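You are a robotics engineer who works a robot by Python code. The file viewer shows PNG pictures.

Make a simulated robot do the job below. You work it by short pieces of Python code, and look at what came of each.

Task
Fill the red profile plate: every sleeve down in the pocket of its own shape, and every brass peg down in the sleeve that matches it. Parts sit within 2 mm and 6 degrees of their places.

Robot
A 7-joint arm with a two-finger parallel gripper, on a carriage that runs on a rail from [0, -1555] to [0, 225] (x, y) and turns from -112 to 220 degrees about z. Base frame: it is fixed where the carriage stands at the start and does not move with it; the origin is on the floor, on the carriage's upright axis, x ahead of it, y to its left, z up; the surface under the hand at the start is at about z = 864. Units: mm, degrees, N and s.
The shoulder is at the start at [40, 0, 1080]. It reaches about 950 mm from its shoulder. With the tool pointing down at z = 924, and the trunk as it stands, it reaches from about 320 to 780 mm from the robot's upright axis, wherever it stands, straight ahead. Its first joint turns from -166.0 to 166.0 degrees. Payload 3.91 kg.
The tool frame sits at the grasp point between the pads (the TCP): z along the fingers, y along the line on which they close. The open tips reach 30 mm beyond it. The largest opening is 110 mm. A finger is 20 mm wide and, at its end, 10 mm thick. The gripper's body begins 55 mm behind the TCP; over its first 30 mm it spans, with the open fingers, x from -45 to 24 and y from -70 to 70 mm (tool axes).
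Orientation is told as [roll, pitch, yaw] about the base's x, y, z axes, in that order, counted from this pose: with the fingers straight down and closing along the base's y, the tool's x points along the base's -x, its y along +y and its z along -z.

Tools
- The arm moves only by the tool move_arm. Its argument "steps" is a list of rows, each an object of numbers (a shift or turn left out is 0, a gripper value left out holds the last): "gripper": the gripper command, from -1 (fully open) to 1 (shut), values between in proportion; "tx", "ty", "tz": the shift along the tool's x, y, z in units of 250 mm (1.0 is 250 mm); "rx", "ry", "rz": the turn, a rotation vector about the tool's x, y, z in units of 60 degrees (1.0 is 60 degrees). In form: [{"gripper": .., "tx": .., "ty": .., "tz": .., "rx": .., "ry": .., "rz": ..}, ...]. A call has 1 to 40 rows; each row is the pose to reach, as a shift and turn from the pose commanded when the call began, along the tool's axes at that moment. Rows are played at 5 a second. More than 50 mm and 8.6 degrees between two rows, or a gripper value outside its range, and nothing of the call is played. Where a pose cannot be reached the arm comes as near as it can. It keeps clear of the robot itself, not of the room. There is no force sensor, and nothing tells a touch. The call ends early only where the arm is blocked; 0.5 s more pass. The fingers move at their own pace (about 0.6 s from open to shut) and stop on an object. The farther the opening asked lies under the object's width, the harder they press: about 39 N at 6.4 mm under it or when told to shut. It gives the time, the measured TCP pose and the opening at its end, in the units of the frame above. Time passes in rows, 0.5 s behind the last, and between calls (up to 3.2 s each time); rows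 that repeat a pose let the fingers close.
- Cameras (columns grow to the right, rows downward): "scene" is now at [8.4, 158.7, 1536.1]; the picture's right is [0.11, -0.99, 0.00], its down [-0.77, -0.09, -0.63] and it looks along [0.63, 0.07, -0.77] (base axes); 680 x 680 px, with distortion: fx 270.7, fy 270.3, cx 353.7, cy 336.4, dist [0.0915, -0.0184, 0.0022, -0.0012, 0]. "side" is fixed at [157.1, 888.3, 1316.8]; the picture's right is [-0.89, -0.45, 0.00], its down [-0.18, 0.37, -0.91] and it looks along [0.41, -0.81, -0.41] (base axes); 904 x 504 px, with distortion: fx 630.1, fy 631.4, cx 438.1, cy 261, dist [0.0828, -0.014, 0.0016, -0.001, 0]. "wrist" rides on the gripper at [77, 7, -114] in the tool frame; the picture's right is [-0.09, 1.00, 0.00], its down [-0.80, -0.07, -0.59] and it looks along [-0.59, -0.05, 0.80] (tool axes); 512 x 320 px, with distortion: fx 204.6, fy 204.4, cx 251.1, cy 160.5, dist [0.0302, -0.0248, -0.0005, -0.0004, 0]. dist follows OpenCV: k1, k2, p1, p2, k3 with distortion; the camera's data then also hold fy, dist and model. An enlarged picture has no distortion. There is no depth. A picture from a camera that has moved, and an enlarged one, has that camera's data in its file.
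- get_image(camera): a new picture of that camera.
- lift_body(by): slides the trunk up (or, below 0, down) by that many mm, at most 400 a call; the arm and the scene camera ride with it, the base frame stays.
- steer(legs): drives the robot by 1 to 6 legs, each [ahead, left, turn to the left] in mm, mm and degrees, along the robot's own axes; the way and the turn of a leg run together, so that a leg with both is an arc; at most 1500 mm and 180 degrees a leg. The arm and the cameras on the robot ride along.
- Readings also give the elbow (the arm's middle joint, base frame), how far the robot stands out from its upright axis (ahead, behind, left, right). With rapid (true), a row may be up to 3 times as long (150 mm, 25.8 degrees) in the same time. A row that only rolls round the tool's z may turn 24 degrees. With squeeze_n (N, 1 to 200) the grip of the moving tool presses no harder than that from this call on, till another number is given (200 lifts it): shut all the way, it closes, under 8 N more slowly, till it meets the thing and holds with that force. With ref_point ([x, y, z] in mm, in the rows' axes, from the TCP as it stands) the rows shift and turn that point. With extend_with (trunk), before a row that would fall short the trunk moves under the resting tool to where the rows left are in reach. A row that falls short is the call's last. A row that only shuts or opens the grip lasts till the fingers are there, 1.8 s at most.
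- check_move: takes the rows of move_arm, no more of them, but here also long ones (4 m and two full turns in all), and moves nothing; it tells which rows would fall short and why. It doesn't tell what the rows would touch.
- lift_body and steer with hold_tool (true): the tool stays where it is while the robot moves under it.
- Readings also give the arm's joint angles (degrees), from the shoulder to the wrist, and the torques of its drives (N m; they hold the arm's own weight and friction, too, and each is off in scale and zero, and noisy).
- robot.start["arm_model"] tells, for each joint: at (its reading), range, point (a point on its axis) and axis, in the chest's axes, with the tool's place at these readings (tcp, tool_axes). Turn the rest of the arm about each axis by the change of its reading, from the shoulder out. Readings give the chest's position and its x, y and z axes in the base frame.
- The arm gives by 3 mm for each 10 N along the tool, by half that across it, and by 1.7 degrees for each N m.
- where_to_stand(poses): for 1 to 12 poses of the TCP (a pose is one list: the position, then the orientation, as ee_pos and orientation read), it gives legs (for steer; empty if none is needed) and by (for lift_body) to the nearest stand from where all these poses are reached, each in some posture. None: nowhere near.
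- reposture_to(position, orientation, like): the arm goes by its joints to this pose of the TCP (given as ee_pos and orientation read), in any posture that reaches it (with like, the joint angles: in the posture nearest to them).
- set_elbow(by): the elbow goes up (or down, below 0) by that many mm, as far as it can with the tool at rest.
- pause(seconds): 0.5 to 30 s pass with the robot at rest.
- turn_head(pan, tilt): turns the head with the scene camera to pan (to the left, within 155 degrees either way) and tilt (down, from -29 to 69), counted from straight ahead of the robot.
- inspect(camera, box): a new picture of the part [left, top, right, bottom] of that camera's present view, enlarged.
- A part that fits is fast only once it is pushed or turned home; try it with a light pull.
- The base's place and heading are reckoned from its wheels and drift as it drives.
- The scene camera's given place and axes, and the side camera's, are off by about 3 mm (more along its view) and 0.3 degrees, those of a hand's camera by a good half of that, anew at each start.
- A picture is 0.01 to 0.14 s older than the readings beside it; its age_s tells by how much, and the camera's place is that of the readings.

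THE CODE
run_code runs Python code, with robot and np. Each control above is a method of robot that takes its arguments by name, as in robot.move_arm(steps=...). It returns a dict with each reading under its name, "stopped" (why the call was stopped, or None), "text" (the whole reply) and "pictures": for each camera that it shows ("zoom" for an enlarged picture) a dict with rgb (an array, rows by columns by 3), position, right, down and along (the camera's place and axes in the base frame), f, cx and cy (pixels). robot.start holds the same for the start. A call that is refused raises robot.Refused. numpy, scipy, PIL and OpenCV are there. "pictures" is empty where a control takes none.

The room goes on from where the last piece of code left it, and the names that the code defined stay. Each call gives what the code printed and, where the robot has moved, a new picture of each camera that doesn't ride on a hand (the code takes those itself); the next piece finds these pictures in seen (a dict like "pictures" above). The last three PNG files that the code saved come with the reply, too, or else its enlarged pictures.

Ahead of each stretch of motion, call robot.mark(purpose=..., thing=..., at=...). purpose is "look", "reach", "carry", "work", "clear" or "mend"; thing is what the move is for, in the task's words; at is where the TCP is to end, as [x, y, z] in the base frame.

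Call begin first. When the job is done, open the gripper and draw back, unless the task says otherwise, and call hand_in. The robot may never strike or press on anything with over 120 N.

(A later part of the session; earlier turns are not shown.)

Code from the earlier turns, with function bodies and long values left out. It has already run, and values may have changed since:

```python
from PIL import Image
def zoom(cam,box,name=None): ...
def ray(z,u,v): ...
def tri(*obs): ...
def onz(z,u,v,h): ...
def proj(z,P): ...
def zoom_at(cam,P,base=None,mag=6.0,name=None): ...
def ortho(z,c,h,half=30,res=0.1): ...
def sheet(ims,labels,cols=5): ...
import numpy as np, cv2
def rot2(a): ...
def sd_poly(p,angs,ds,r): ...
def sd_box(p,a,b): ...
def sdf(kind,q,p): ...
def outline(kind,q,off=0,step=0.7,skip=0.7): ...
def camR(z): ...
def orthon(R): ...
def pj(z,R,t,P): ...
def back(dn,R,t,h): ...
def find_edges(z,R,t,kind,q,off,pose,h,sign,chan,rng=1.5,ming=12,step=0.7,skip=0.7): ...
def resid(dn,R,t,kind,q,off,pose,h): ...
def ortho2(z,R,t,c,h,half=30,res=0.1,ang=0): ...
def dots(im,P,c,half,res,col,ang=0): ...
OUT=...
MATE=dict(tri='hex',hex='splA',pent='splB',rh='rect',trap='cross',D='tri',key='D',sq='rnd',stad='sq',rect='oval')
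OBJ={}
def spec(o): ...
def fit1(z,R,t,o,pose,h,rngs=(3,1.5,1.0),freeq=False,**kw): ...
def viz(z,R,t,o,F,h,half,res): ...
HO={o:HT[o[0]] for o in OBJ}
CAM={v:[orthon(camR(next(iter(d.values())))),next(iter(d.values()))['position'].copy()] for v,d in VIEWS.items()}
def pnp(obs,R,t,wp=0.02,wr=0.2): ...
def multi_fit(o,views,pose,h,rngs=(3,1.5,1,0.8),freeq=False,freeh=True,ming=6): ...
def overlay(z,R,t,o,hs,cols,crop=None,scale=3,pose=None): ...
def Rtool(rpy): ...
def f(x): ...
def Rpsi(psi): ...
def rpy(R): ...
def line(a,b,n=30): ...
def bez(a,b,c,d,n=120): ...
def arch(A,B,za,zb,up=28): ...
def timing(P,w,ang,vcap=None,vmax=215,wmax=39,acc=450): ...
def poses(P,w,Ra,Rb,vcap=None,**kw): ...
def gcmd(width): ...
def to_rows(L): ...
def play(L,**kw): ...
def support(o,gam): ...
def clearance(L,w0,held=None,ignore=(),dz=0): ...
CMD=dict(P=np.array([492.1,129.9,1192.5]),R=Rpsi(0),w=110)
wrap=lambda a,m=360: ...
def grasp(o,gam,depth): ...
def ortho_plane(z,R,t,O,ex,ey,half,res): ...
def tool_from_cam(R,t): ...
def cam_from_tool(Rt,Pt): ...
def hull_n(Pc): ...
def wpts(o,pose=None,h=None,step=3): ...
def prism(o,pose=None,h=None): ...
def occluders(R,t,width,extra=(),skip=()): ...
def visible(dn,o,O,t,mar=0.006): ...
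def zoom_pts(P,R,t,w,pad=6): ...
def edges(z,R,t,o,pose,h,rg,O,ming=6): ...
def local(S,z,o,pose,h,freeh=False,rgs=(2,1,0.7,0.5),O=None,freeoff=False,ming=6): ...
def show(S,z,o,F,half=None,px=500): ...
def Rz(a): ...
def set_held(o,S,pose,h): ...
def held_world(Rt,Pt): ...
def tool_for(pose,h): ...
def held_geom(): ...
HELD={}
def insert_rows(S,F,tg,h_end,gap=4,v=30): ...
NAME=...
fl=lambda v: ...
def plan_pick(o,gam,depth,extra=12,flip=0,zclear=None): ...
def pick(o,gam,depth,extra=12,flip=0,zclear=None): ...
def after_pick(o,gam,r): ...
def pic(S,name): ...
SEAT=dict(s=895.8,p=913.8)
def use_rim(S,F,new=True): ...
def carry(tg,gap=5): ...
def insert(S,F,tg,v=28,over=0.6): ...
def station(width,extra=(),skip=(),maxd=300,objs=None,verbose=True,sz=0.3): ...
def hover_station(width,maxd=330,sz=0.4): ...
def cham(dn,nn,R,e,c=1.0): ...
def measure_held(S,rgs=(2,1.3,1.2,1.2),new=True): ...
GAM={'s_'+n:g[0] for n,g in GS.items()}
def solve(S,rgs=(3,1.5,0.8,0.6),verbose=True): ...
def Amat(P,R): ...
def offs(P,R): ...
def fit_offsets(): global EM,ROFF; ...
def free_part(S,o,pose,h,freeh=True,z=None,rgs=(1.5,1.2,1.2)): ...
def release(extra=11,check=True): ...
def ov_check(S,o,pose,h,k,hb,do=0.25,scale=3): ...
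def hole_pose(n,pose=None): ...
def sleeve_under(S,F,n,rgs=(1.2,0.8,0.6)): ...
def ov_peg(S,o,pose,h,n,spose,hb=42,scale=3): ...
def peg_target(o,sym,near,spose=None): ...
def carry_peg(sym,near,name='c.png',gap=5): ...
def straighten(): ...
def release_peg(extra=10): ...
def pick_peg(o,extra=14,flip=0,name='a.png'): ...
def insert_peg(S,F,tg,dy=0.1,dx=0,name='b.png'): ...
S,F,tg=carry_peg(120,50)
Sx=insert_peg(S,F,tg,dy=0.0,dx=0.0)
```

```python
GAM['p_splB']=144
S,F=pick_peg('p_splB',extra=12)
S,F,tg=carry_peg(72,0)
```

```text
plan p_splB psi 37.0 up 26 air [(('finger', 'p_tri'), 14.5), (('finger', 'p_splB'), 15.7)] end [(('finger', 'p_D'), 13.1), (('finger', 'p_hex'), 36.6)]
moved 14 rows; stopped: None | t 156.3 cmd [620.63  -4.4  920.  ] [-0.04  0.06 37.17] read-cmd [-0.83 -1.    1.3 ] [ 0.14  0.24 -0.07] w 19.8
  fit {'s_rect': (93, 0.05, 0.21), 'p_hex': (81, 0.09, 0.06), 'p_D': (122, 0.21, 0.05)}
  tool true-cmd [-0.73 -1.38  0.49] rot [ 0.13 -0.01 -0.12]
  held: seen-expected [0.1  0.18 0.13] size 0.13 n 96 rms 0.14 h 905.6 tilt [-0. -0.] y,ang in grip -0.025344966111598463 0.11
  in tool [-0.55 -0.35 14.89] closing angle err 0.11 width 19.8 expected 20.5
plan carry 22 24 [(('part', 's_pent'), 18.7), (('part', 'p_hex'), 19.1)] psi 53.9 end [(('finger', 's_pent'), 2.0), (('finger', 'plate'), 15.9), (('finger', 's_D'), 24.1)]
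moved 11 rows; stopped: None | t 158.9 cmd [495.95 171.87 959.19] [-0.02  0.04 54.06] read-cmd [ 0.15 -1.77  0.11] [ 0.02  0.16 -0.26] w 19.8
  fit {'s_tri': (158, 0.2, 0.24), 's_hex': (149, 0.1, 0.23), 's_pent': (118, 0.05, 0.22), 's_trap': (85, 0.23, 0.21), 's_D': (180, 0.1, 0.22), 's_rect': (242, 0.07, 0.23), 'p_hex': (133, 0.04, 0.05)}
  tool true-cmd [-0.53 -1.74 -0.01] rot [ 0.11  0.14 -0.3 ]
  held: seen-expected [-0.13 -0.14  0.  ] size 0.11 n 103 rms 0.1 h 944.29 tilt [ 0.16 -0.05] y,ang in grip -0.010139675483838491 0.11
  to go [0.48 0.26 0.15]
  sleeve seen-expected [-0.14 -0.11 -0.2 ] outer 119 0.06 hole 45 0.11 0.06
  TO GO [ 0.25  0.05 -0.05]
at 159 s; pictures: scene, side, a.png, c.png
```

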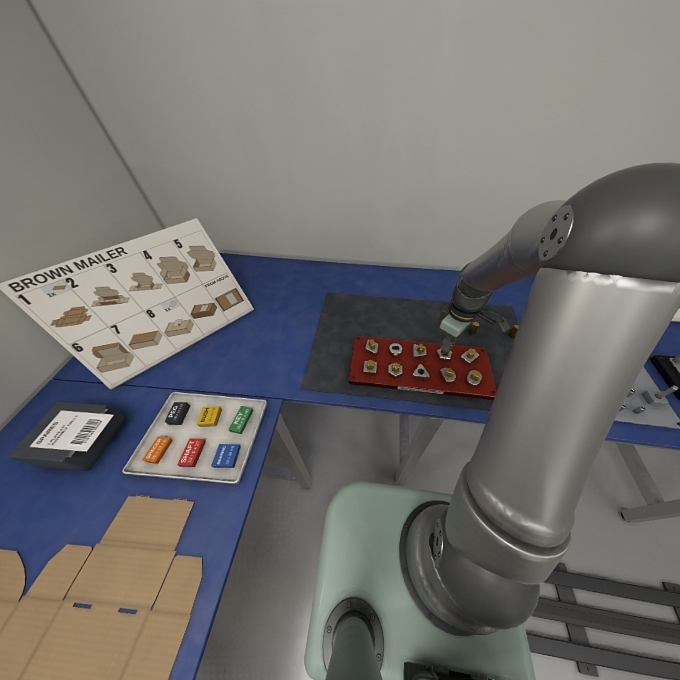

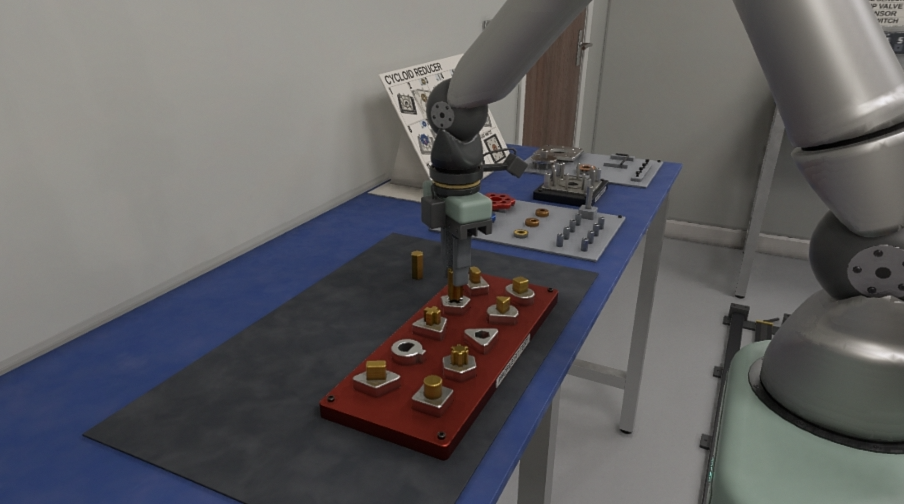

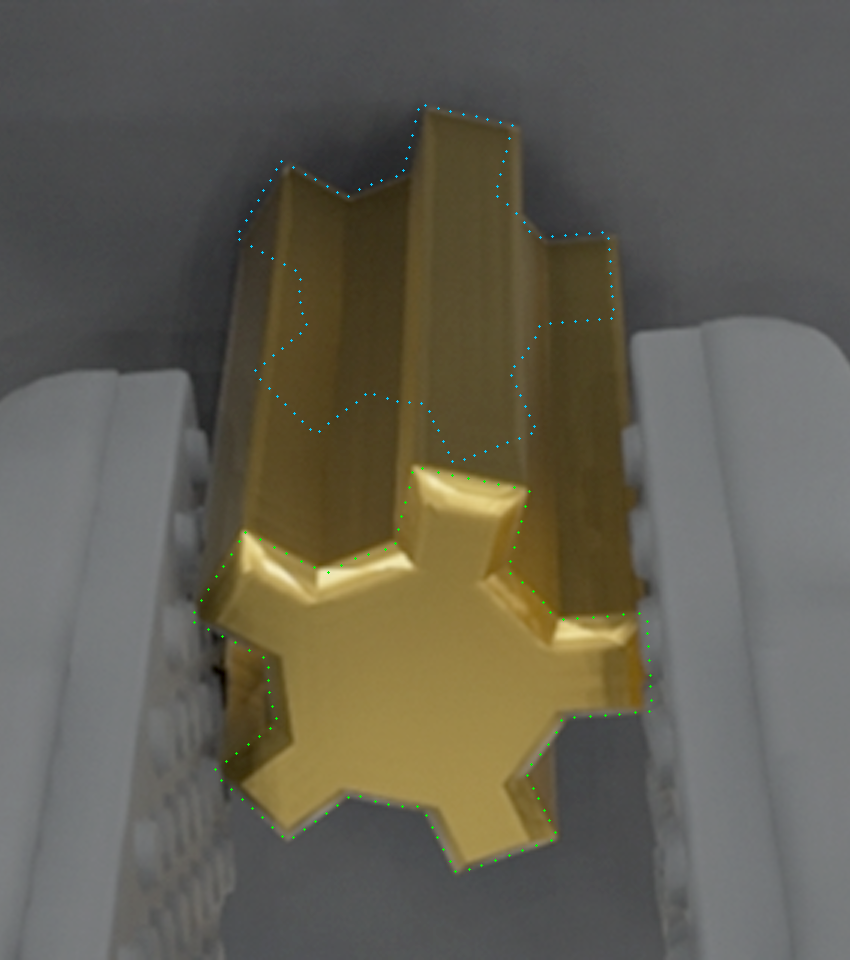

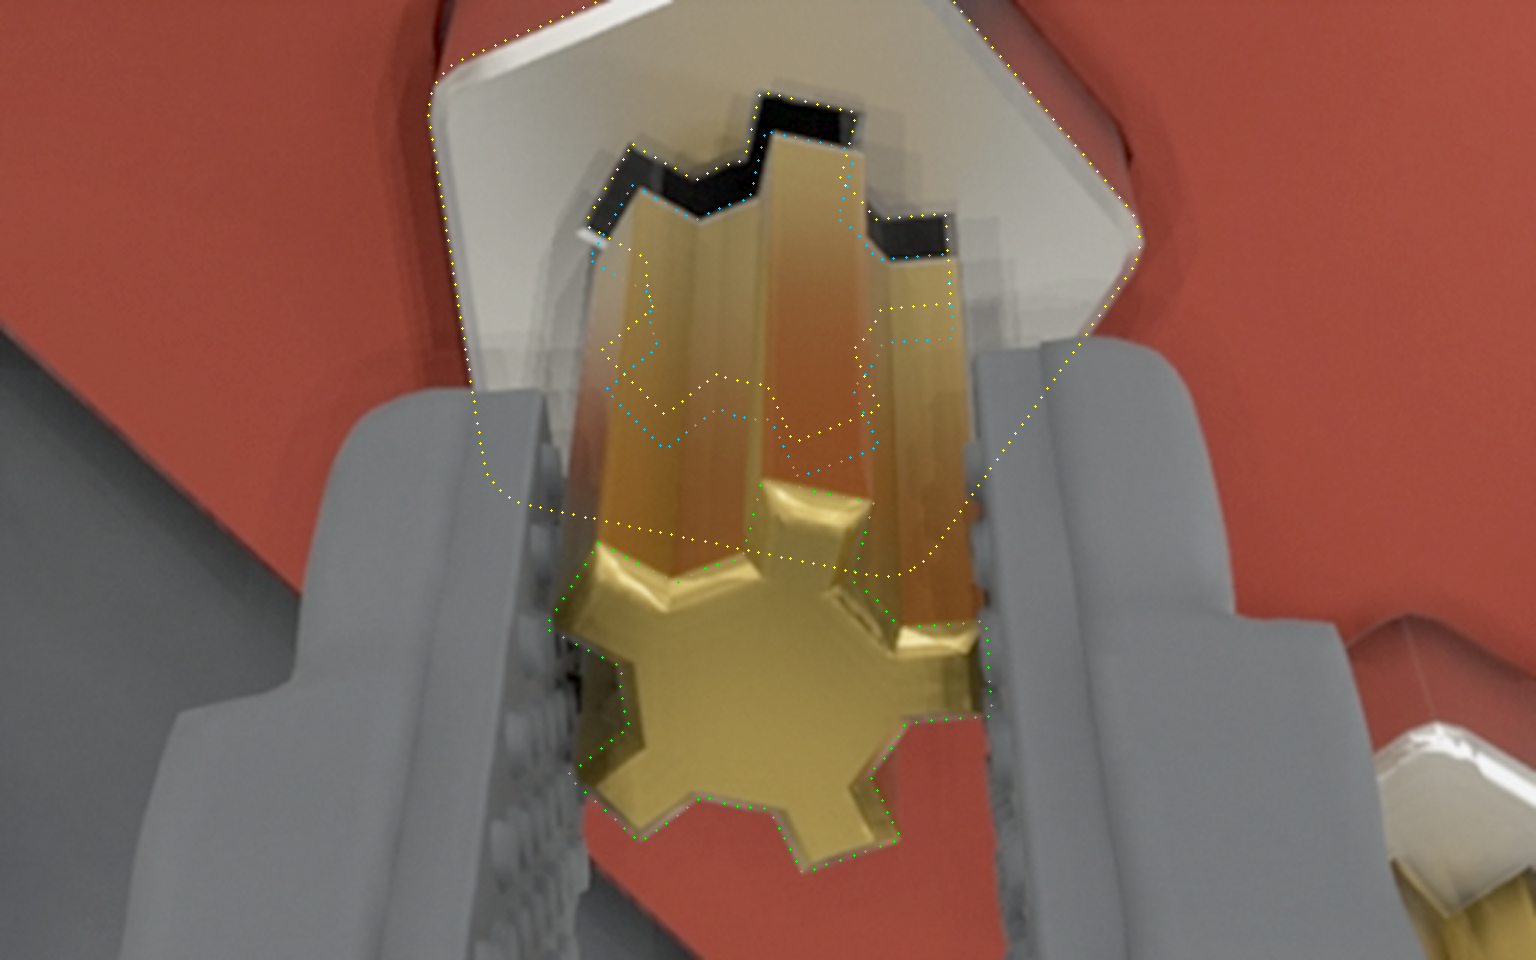

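```python
Sx=insert_peg(S,F,tg,dy=-0.32,dx=0.03); assert Sx['ok']
release_peg(); fit_offsets()
S,F=pick_peg('p_hex',extra=12)
S,F,tg=carry_peg(60,90)
```

```text
moved 8 rows; stopped: None | t 160.8 cmd [496.39 171.72 928.1 ] [-0.18 -0.02 54.01] read-cmd [-0.19 -1.32  1.1 ] [ 0.18  0.22 -0.21] w 19.8
  fit {'s_tri': (158, 0.18, 0.24), 's_hex': (79, 0.07, 0.24), 's_D': (175, 0.13, 0.22), 's_rect': (241, 0.11, 0.23), 'p_hex': (99, 0.04, 0.05)}
  tool true-cmd [-0.31 -2.19  1.22] rot [ 0.22  0.12 -0.33]
  SEATED? off [ 0.5  -0.59 -0.04] h-seat 0.63 torques [-0.36, -15.49, 0.76, -4.86, -0.11, -0.15, -0.2] [0.57, -17.18, 0.84, -6.6, 0.07, 0.09, -0.16]
moved 1 rows; stopped: None | t 161.6 cmd [496.39 171.72 928.1 ] [-0.18 -0.02 54.01] read-cmd [-0.49 -0.82 -1.4 ] [ 0.18  0.22 -0.21] w 29.9
offset model [ 0.3  -1.21 -0.02 -0.1   0.82  0.29] rms 0.41 [ 0.06 -0.02 -0.15]
plan p_hex psi 59.3 up 26 air [(('finger', 'p_hex'), 15.1), (('finger', 'p_splB'), 16.3)] end [(('finger', 'plate'), 45.9), (('finger', 's_rect'), 65.5)]
moved 12 rows; stopped: None | t 164.7 cmd [612.84  71.61 920.  ] [-0.02  0.07 59.47] read-cmd [-0.34 -2.21  1.7 ] [ 0.12 -0.17 -0.07] w 17.3
  fit {'s_pent': (134, 0.05, 0.22), 's_trap': (119, 0.25, 0.23), 's_key': (90, 0.33, 0.22), 's_rect': (176, 0.21, 0.21)}
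  tool true-cmd [-0.75 -1.5   0.61] rot [ 0.34  0.19 -0.24]
  held: seen-expected [-0.13  0.52  0.01] size 0.21 n 73 rms 0.02 h 905.6 tilt [-0. -0.] y,ang in grip -0.011645387224176955 0.1
  in tool [-0.33 -0.06 15.01] closing angle err 0.1 width 17.3 expected 18.0
plan carry 22 24 [(('part', 'p_splB'), 8.7), (('part', 's_tri'), 19.4)] psi 59.9 end [(('finger', 's_tri'), 2.1), (('finger', 'plate'), 16.0), (('finger', 's_trap'), 28.2)]
moved 11 rows; stopped: None | t 167.3 cmd [424.49 241.88 959.31] [-0.02 -0.06 60.05] read-cmd [ 2.11  0.72 -0.01] [ 0.02  0.06 -0.25] w 17.3
  fit {'s_tri': (115, 0.07, 0.24), 's_pent': (149, 0.08, 0.21), 's_trap': (99, 0.09, 0.23), 's_D': (163, 0.24, 0.22), 's_rect': (161, 0.12, 0.25)}
  tool true-cmd [ 0.09 -1.35  0.44] rot [ 0.1  -0.02 -0.21]
  held: seen-expected [-0.09 -0.06  0.  ] size 0.19 n 78 rms 0.05 h 944.74 tilt [-0.   -0.04] y,ang in grip 0.0356812021092486 0.1
  to go [-0.32 -0.36  0.06]
  sleeve seen-expected [ 0.01 -0.07  0.1 ] outer 117 0.02 hole 72 0.04 0.01
  TO GO [-0.37 -0.48  0.16]
at 167 s; pictures: scene, side, b.png, a.png, c.png
```

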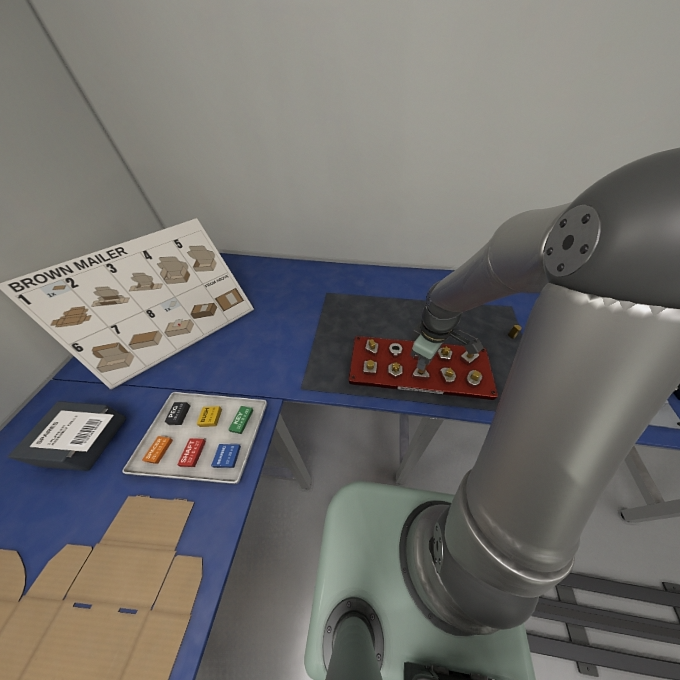

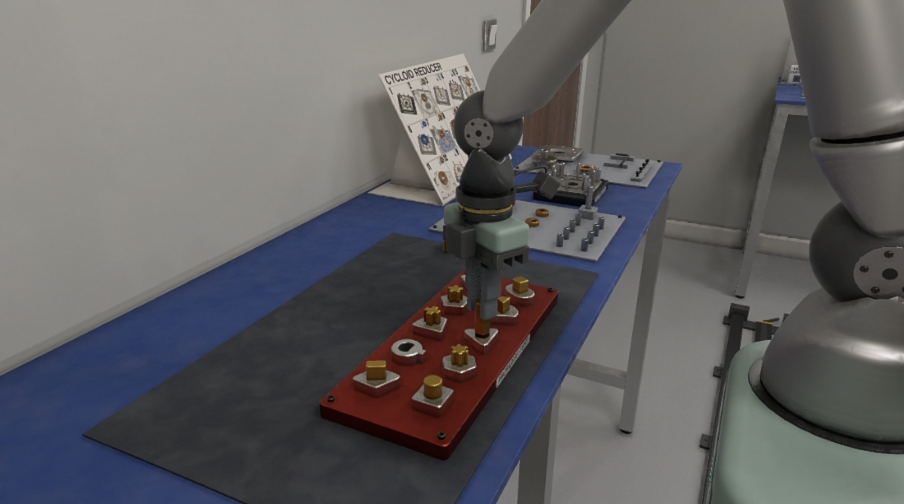

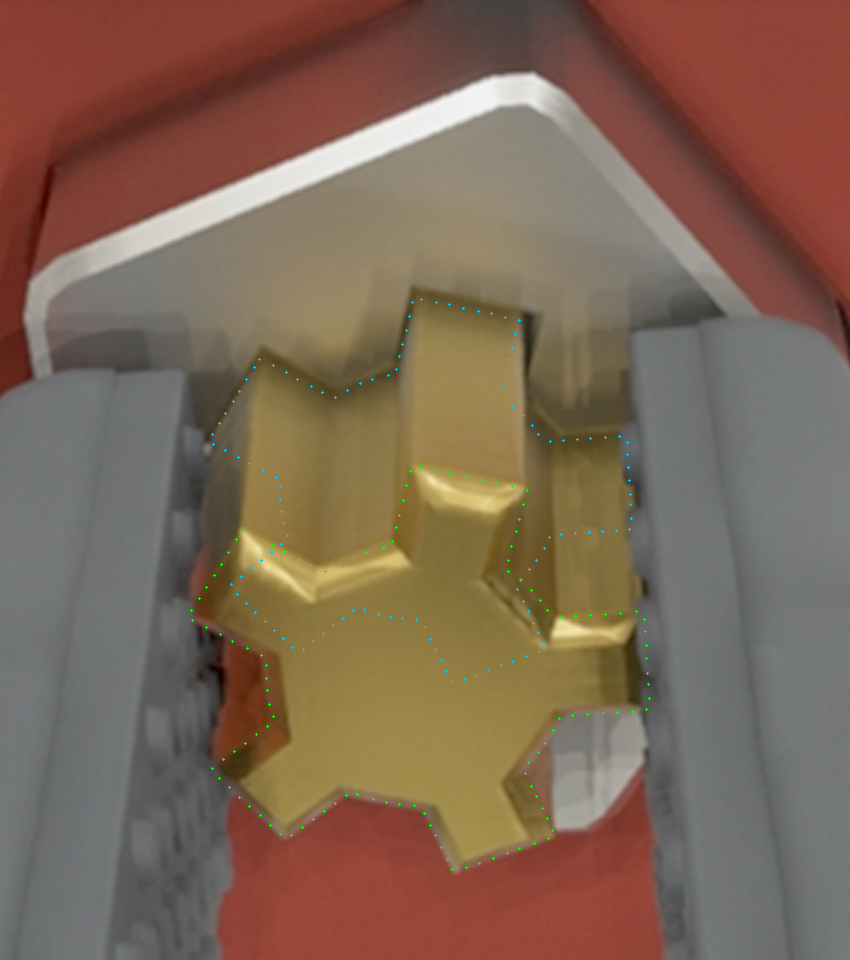

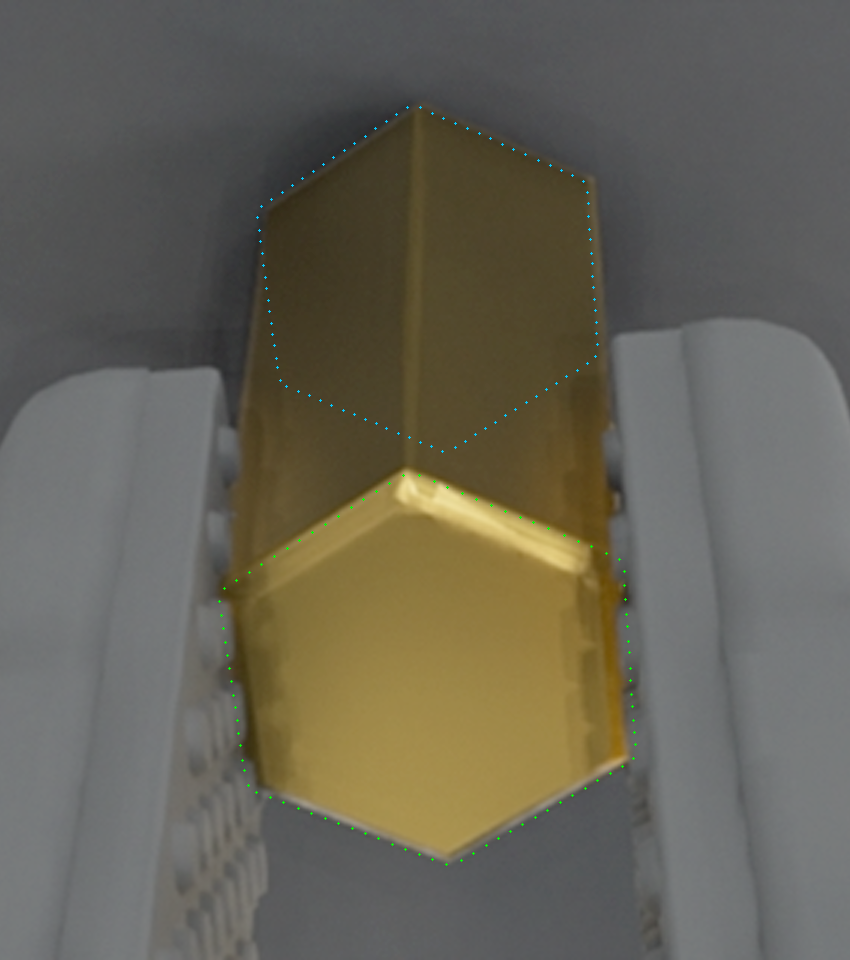

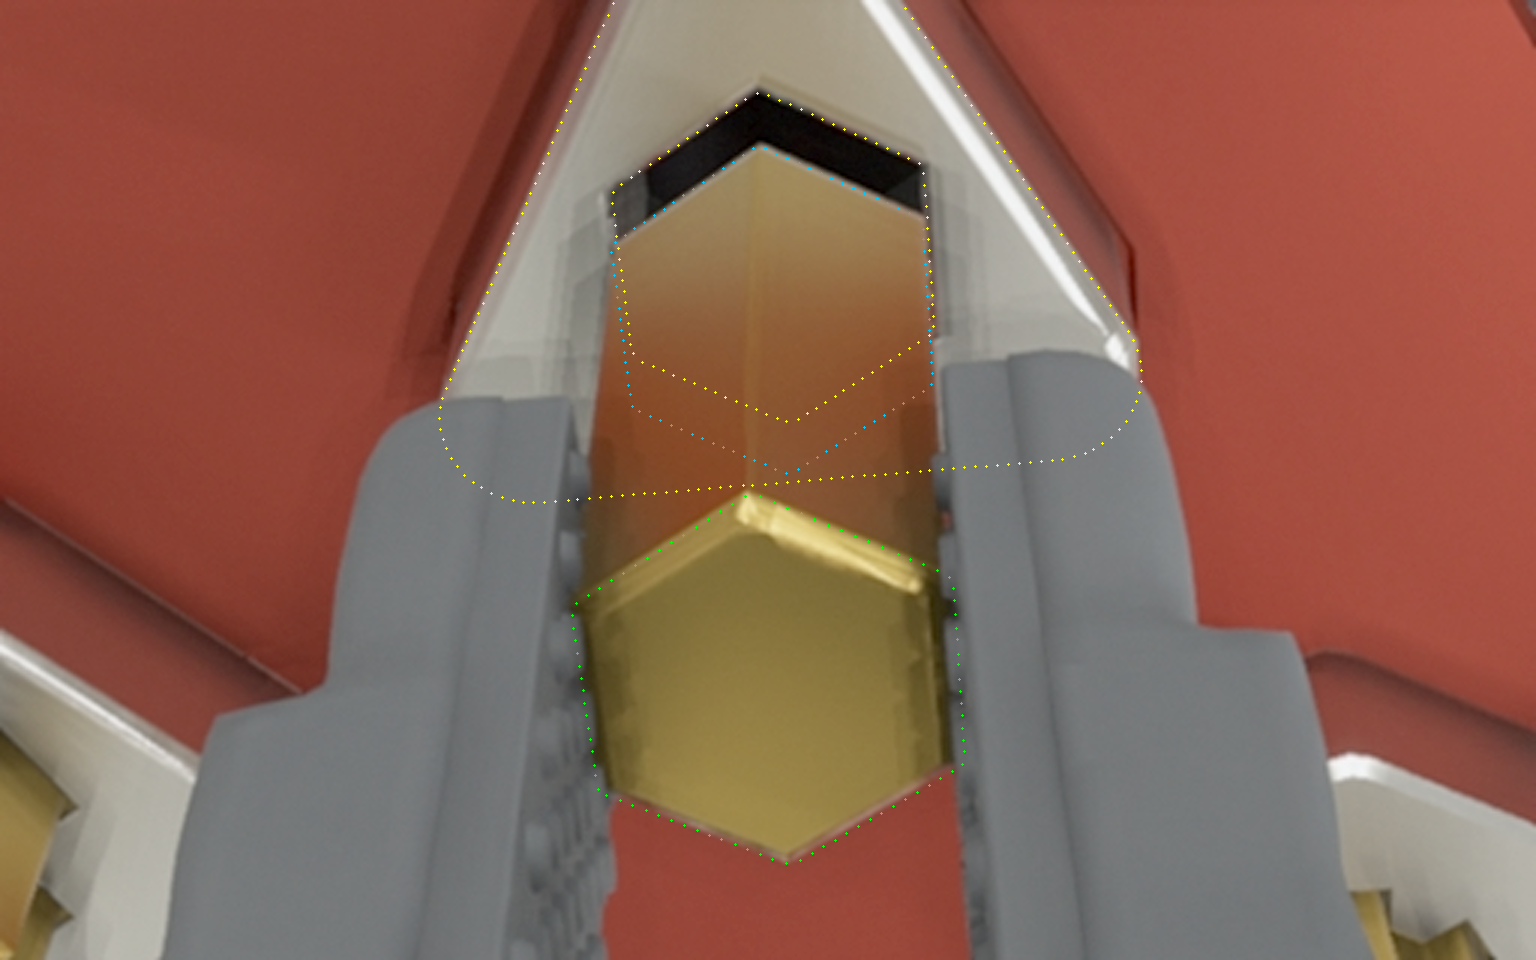

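```python
Sx=insert_peg(S,F,tg,dy=-0.07,dx=-0.05); assert Sx['ok']
release_peg(); fit_offsets()
S,F=pick_peg('p_D',extra=14)
S,F,tg=carry_peg(360,180)
```

```text
moved 8 rows; stopped: None | t 169.1 cmd [424.2  241.42 927.77] [-0.03 -0.03 60.21] read-cmd [ 0.1  -1.12  0.73] [0.03 0.13 0.09] w 17.3
  fit {'s_pent': (166, 0.04, 0.21), 's_trap': (97, 0.03, 0.24), 's_D': (175, 0.19, 0.23), 's_rect': (133, 0.07, 0.24)}
  tool true-cmd [-0.17 -1.59  1.22] rot [ 0.06  0.   -0.06]
  SEATED? off [-0.15 -0.22  0.14] h-seat 0.19 torques [-0.3, -12.19, 0.62, -4.4, -0.04, -0.26, -0.2] [0.26, -13.68, 1.22, -5.8, 0.08, 0.01, -0.27]
moved 1 rows; stopped: None | t 169.7 cmd [424.2  241.42 927.77] [-0.03 -0.03 60.21] read-cmd [ 0.1  -0.62 -0.57] [0.03 0.13 0.09] w 27.1
offset model [ 0.2  -1.03 -0.15 -0.16  0.71  0.11] rms 0.42 [ 0.07 -0.01 -0.15]
plan p_D psi 32.4 up 26 air [(('finger', 'p_hex'), 13.4), (('finger', 'p_D'), 15.0)] end [(('finger', 'plate'), 69.0)]
moved 16 rows; stopped: None | t 173.5 cmd [614.18 -49.92 920.  ] [-0.05  0.05 32.59] read-cmd [0.92 0.02 0.  ] [-0.15 -0.05 -0.09] w 15.7
  fit {}
  tool true-cmd [-0.77 -1.18  0.4 ] rot [ 0.07 -0.01 -0.15]
  held: seen-expected [-0.31 -0.47  0.1 ] size 0.24 n 71 rms 0.06 h 905.6 tilt [-0. -0.] y,ang in grip -0.17337576264029053 0.1
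  in tool [ 0.51  2.1  14.8 ] closing angle err 0.1 width 15.7 expected 16.3
plan carry 38 28 [(('part', 'p_cross'), 8.9), (('part', 's_key'), 19.3)] psi 89.8 end [(('finger', 's_key'), 1.9), (('finger', 'plate'), 15.8), (('finger', 's_hex'), 29.1)]
moved 15 rows; stopped: None | t 177.0 cmd [498.45 312.68 959.1 ] [ 0.01  0.07 90.  ] read-cmd [ 1.15  0.42 -0.  ] [0.09 0.03 0.  ] w 15.7
  fit {'s_tri': (100, 0.05, 0.21), 's_hex': (123, 0.06, 0.22), 's_trap': (151, 0.31, 0.24), 's_key': (110, 0.06, 0.2), 's_sq': (166, 0.05, 0.21)}
  tool true-cmd [ 0.26 -1.54  0.55] rot [ 0.16  0.05 -0.31]
  held: seen-expected [-0.08 -0.04 -0.  ] size 0.24 n 81 rms 0.06 h 944.85 tilt [ 0.06 -0.09] y,ang in grip -0.09219089756180825 0.1
  to go [-0.02 -0.25  0.16]
  sleeve seen-expected [-0.18 -0.08 -0.13] outer 127 0.09 hole 85 0.09 0.08
  TO GO [-0.26 -0.36  0.03]
at 177 s; pictures: scene, side, b.png, a.png, c.png
```

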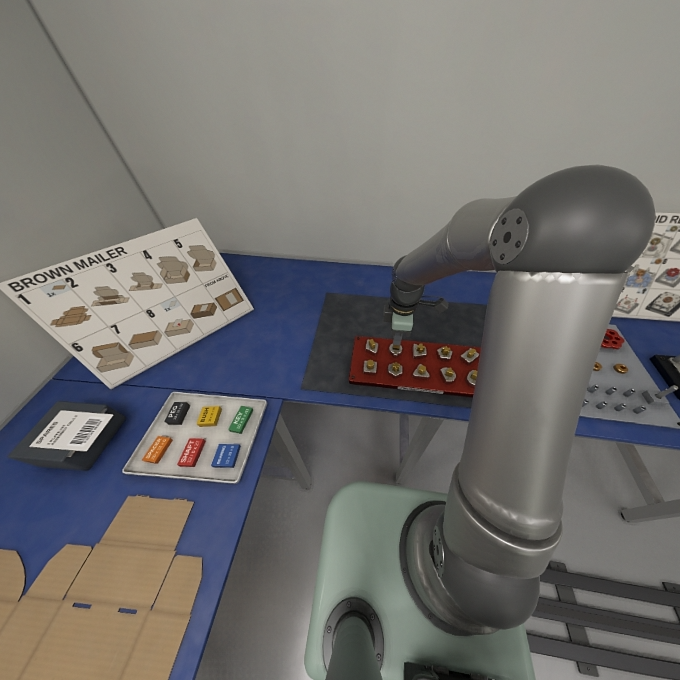

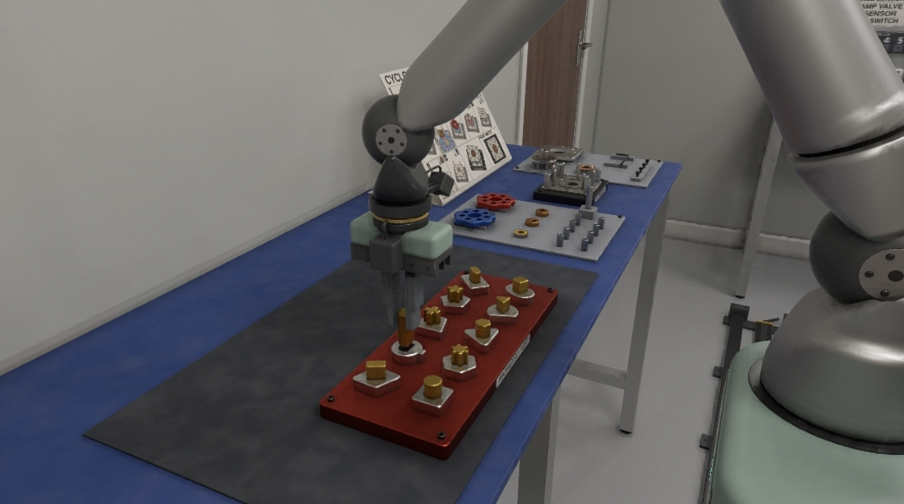

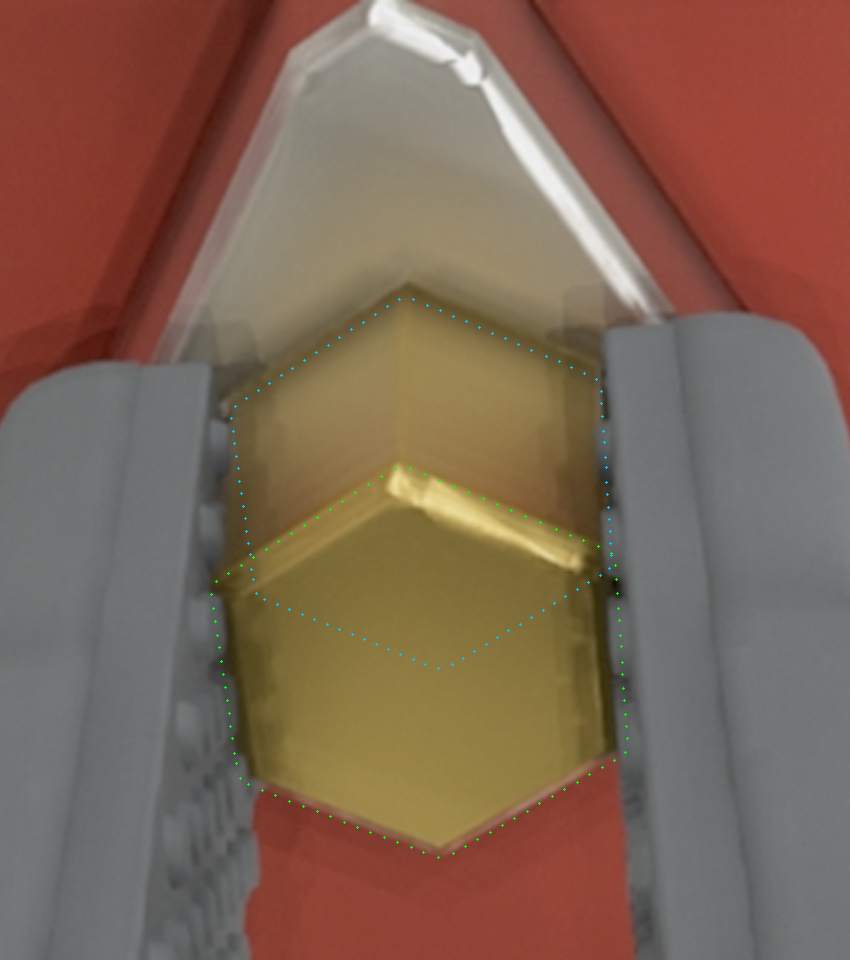

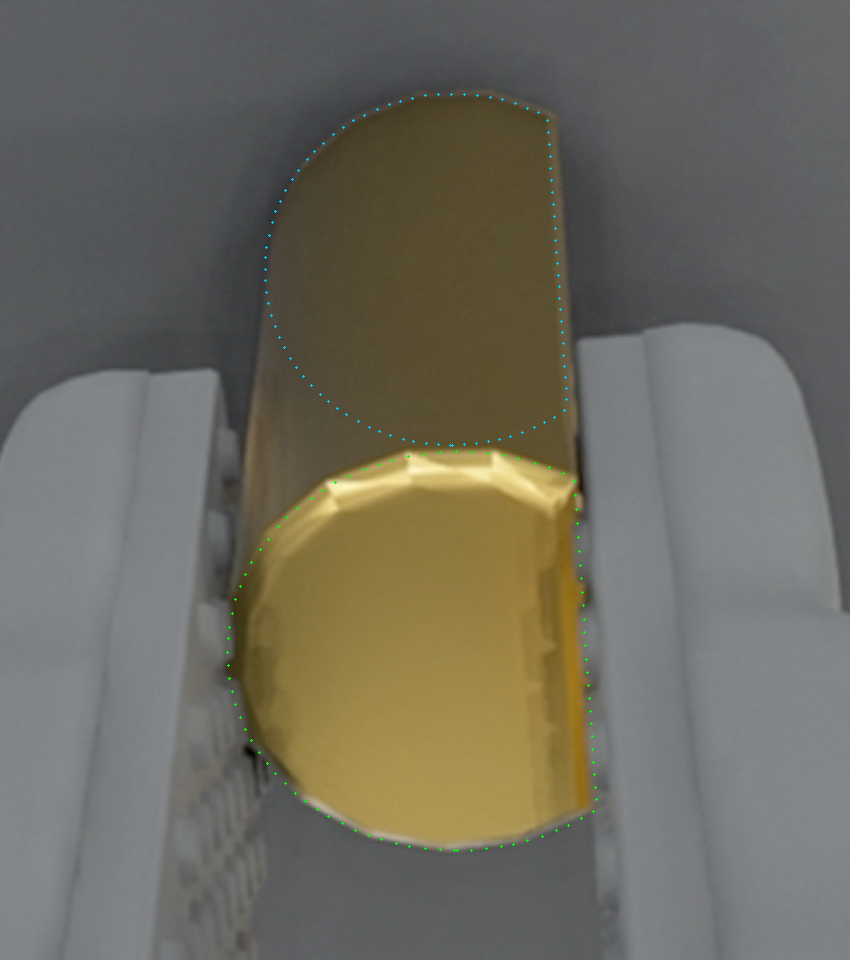

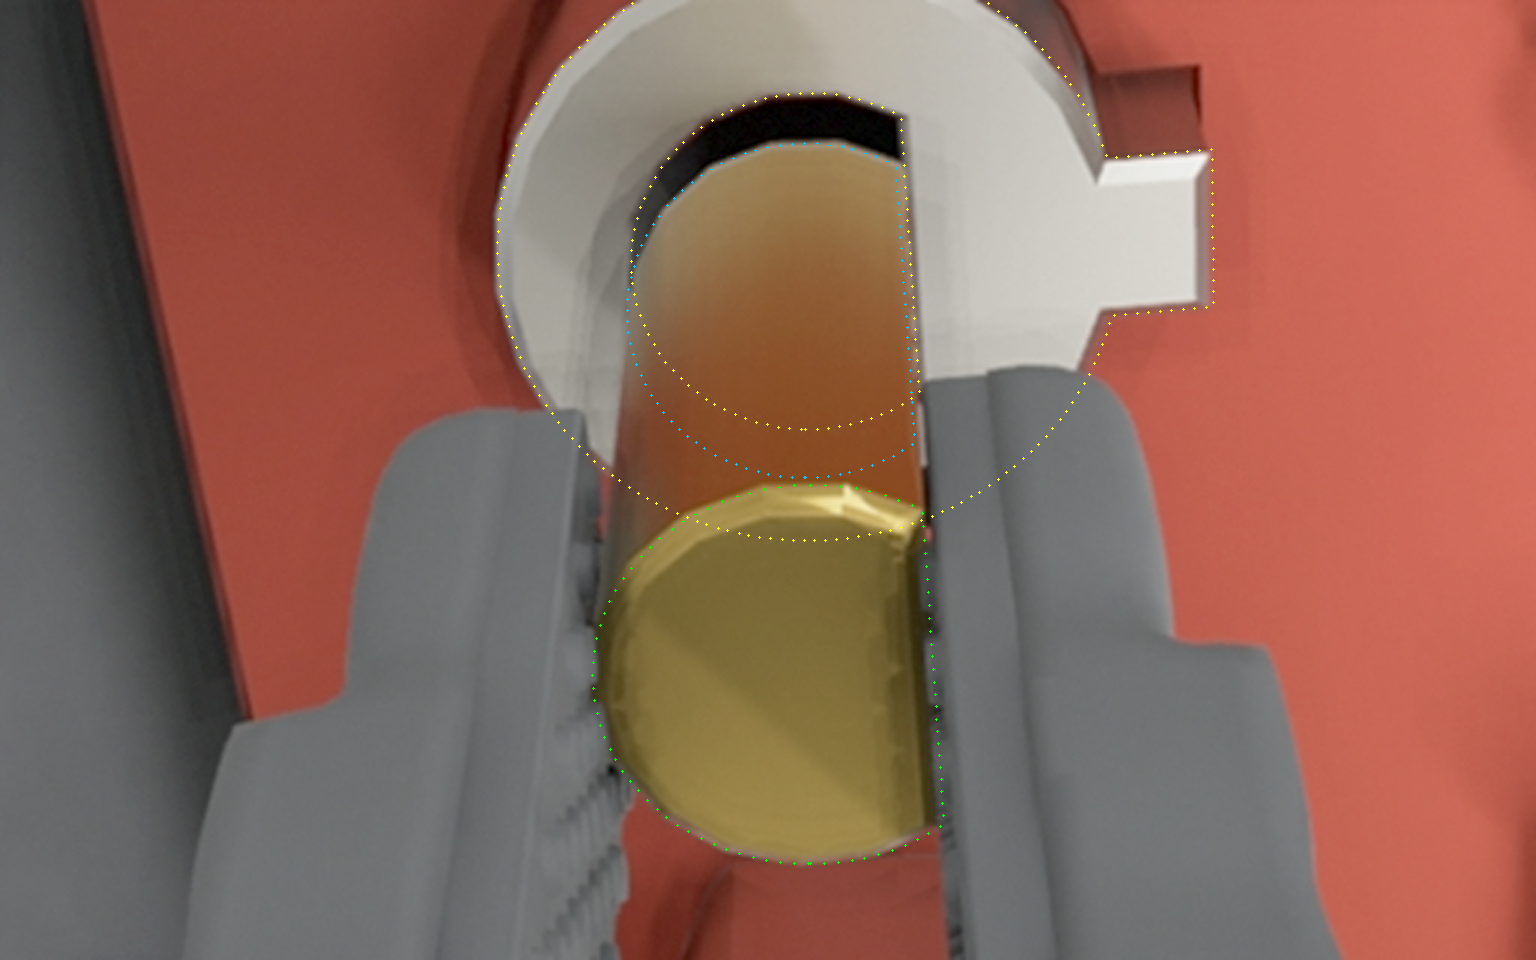

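```python
Sx=insert_peg(S,F,tg,dy=-0.2,dx=-0.05); assert Sx['ok']
o='p_D'; OBJ[o]=tg.copy(); HO[o]=SEAT['p']
A=CMD['P'].copy(); E=np.array([520,250,1090.])
path=np.vstack([line(A,A+[0,0,30]),bez(A+[0,0,30],A+[0,0,90],E-[0,0,50],E)])
L=[[A,CMD['R'],Sx['width']+11,0],[A,CMD['R'],Sx['width']+11,0]]+poses(path,np.zeros(len(path)),CMD['R'],CMD['R'])
for x in L[2:]:
    if x[0][2]>A[2]+35: x[2]=110; break
print(clearance(L,Sx['width']+11,ignore=[o]))
robot.mark(purpose='clear',thing=NAME[o],at=fl(E))
r=play(L); HELD.clear()
```

```text
moved 8 rows; stopped: None | t 178.7 cmd [498.37 312.4  927.45] [-0.05  0.16 90.03] read-cmd [ 0.93  0.6  -0.15] [ 0.15 -0.16 -0.03] w 15.7
  fit {'s_tri': (81, 0.09, 0.23), 's_hex': (127, 0.1, 0.19), 's_trap': (141, 0.25, 0.21), 's_sq': (82, 0.1, 0.22)}
  tool true-cmd [ 0.16 -1.17  2.26] rot [ 0.13 -0.01 -0.21]
  SEATED? off [0.14 0.42 0.1 ] h-seat 1.1 torques [1.97, -17.15, 0.15, -5.35, -0.37, 0.18, -0.17] [0.57, -17.09, 0.92, -6.32, -0.08, 0.1, -0.19]
[(('finger', 's_key'), 1.1), (('finger', 'plate'), 14.9), (('finger', 'p_splA'), 22.9), (('finger', 's_hex'), 28.4)]
moved 10 rows; stopped: None | t 181.4 cmd [ 520.  250. 1090.] [-0.05  0.16 90.03] read-cmd [-0.6 -1.8  0.1] [ 0.05 -0.06 -0.23] w 109.9
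at 181 s; pictures: scene, side, b.png
```

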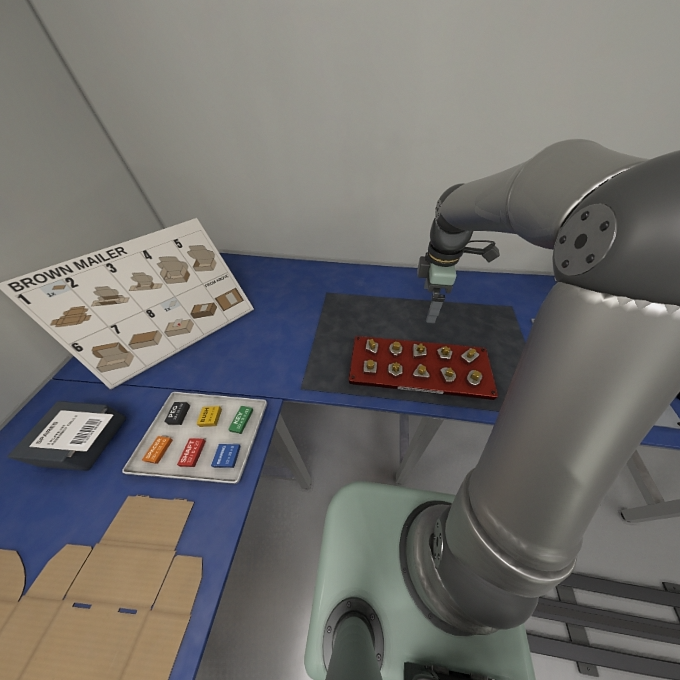

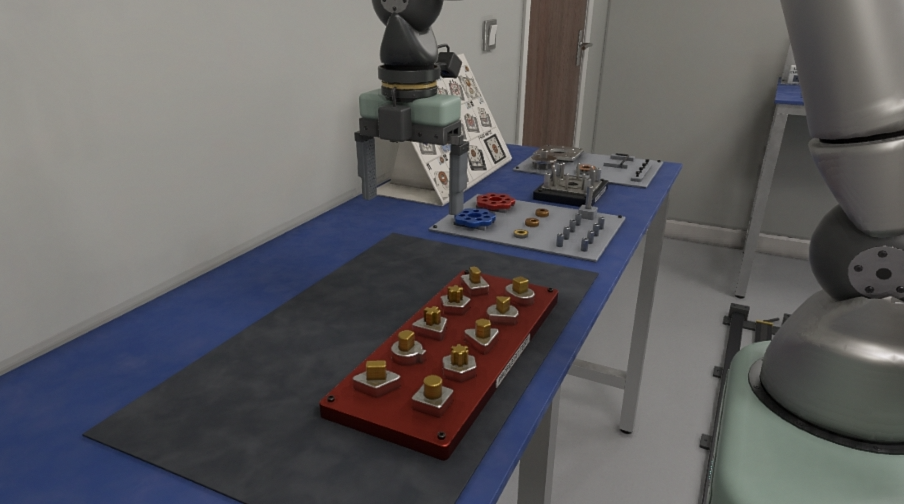

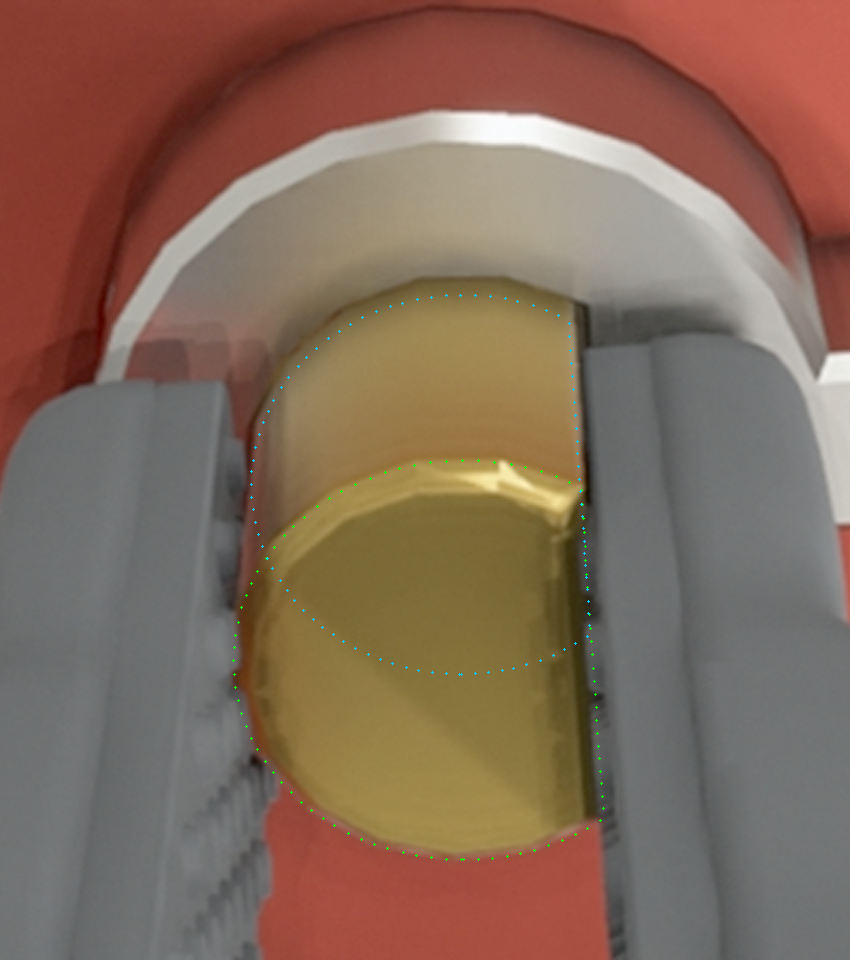

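```python
sd=robot.get_image(camera='side')['pictures']['side']; sc=robot.get_image(camera='scene')['pictures']['scene']
CS=[CAM['S1'][0],CAM['S1'][1]+[0.38,0.65,0]]
ims=[];ls=[]
for n in OUT:
    so,po='s_'+n,'p_'+MATE[n]
    nom=np.r_[OBJ['k_'+n][:2],OBJ['k_'+n][2]+ (wrap(OBJ[so][2]-OBJ['k_'+n][2])//1*0)]
    nom[2]=round(OBJ[so][2]/5)*5; hp=hole_pose(n,nom)
    zd=zoom_at('side',[*nom[:2],900],sd); zs=zoom_at('scene',[*nom[:2],900],sc)
    ps,hs,_,rs=multi_fit(so,[(zd,*CAM['D1']),(zs,*CS)],nom,895.8,rngs=(2,1.2,0.8))
    pp,hh,_,rp=multi_fit(po,[(zd,*CAM['D1']),(zs,*CS)],hp,913.8,rngs=(2,1.2,0.8))
    print(f'{n:5s} sleeve off',ps-nom,'dz',round(hs-895.8,2),'| peg off',pp-hp,'dz',round(hh-913.8,2),rs,rp)
    Sx=dict(zh=zd,R=CAM['D1'][0],t=CAM['D1'][1]); im=ov_check(Sx,po,hp,913.8,[(so,nom,895.8,0.2)],17.4,do=0.05,scale=2)
    u,v=(pj(zd,*CAM['D1'],np.r_[nom[:2],898])*2).astype(int); hw=int(2*zd['f']*33/np.linalg.norm(np.r_[nom[:2],898]-CAM['D1'][1]))
    ims.append(cv2.resize(im[max(v-hw,0):v+hw,max(u-hw,0):u+hw],(375,375),interpolation=cv2.INTER_AREA)); ls.append(n)
Image.fromarray(sheet(ims,ls,4)).save('a.png')
z=zoom('scene',[342,300,502,420]); Image.fromarray(z['rgb']).resize((1020,1020),Image.BICUBIC).save('b.png')
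```

```text
tri   sleeve off [-0.07  0.11  0.2 ] dz 0.16 | peg off [ 0.18 -1.57  0.42] dz -0.64 [0.44, 0.09] [0.32, 0.1]
hex   sleeve off [ 0.24 -0.15  0.35] dz 0.01 | peg off [ 0.51 -0.71 -0.2 ] dz -0.11 [0.3, 0.17] [0.32, 0.3]
pent  sleeve off [ 0.51 -0.29  0.27] dz -0.18 | peg off [ 0.56 -0.44  0.29] dz 0.23 [0.27, 0.12] [0.26, 0.17]
rh    sleeve off [ 0.58 -0.03 -0.19] dz -0.33 | peg off [ 0.49  0.08 -0.48] dz 0.03 [0.43, 0.17] [0.23, 0.33]
trap  sleeve off [ 0.63 -0.02 -0.12] dz -0.26 | peg off [ 0.65 -0.03  0.67] dz 0.04 [0.37, 0.09] [0.35, 0.38]
D     sleeve off [ 0.13 -0.13  0.23] dz -0.43 | peg off [ 0.05 -0.77  1.91] dz -0.16 [0.19, 0.09] [0.27, 0.26]
key   sleeve off [ 0.26 -0.25  0.19] dz -0.18 | peg off [ 0.52 -1.01 -2.81] dz -0.27 [0.3, 0.16] [0.27, 0.21]
sq    sleeve off [-0.13 -0.3  -0.01] dz -0.17 | peg off [-0.12 -0.52  0.  ] dz -0.21 [0.15, 0.25] [0.17, 0.38]
stad  sleeve off [0.29 0.27 0.7 ] dz -0.2 | peg off [ 0.59 -0.85  0.04] dz -0.52 [0.22, 0.21] [0.27, 0.16]
rect  sleeve off [ 0.53  0.12 -0.29] dz -0.12 | peg off [ 0.61 -0.19 -2.95] dz -0.13 [0.24, 0.11] [0.2, 0.28]
at 181 s; pictures: a.png, b.png
```

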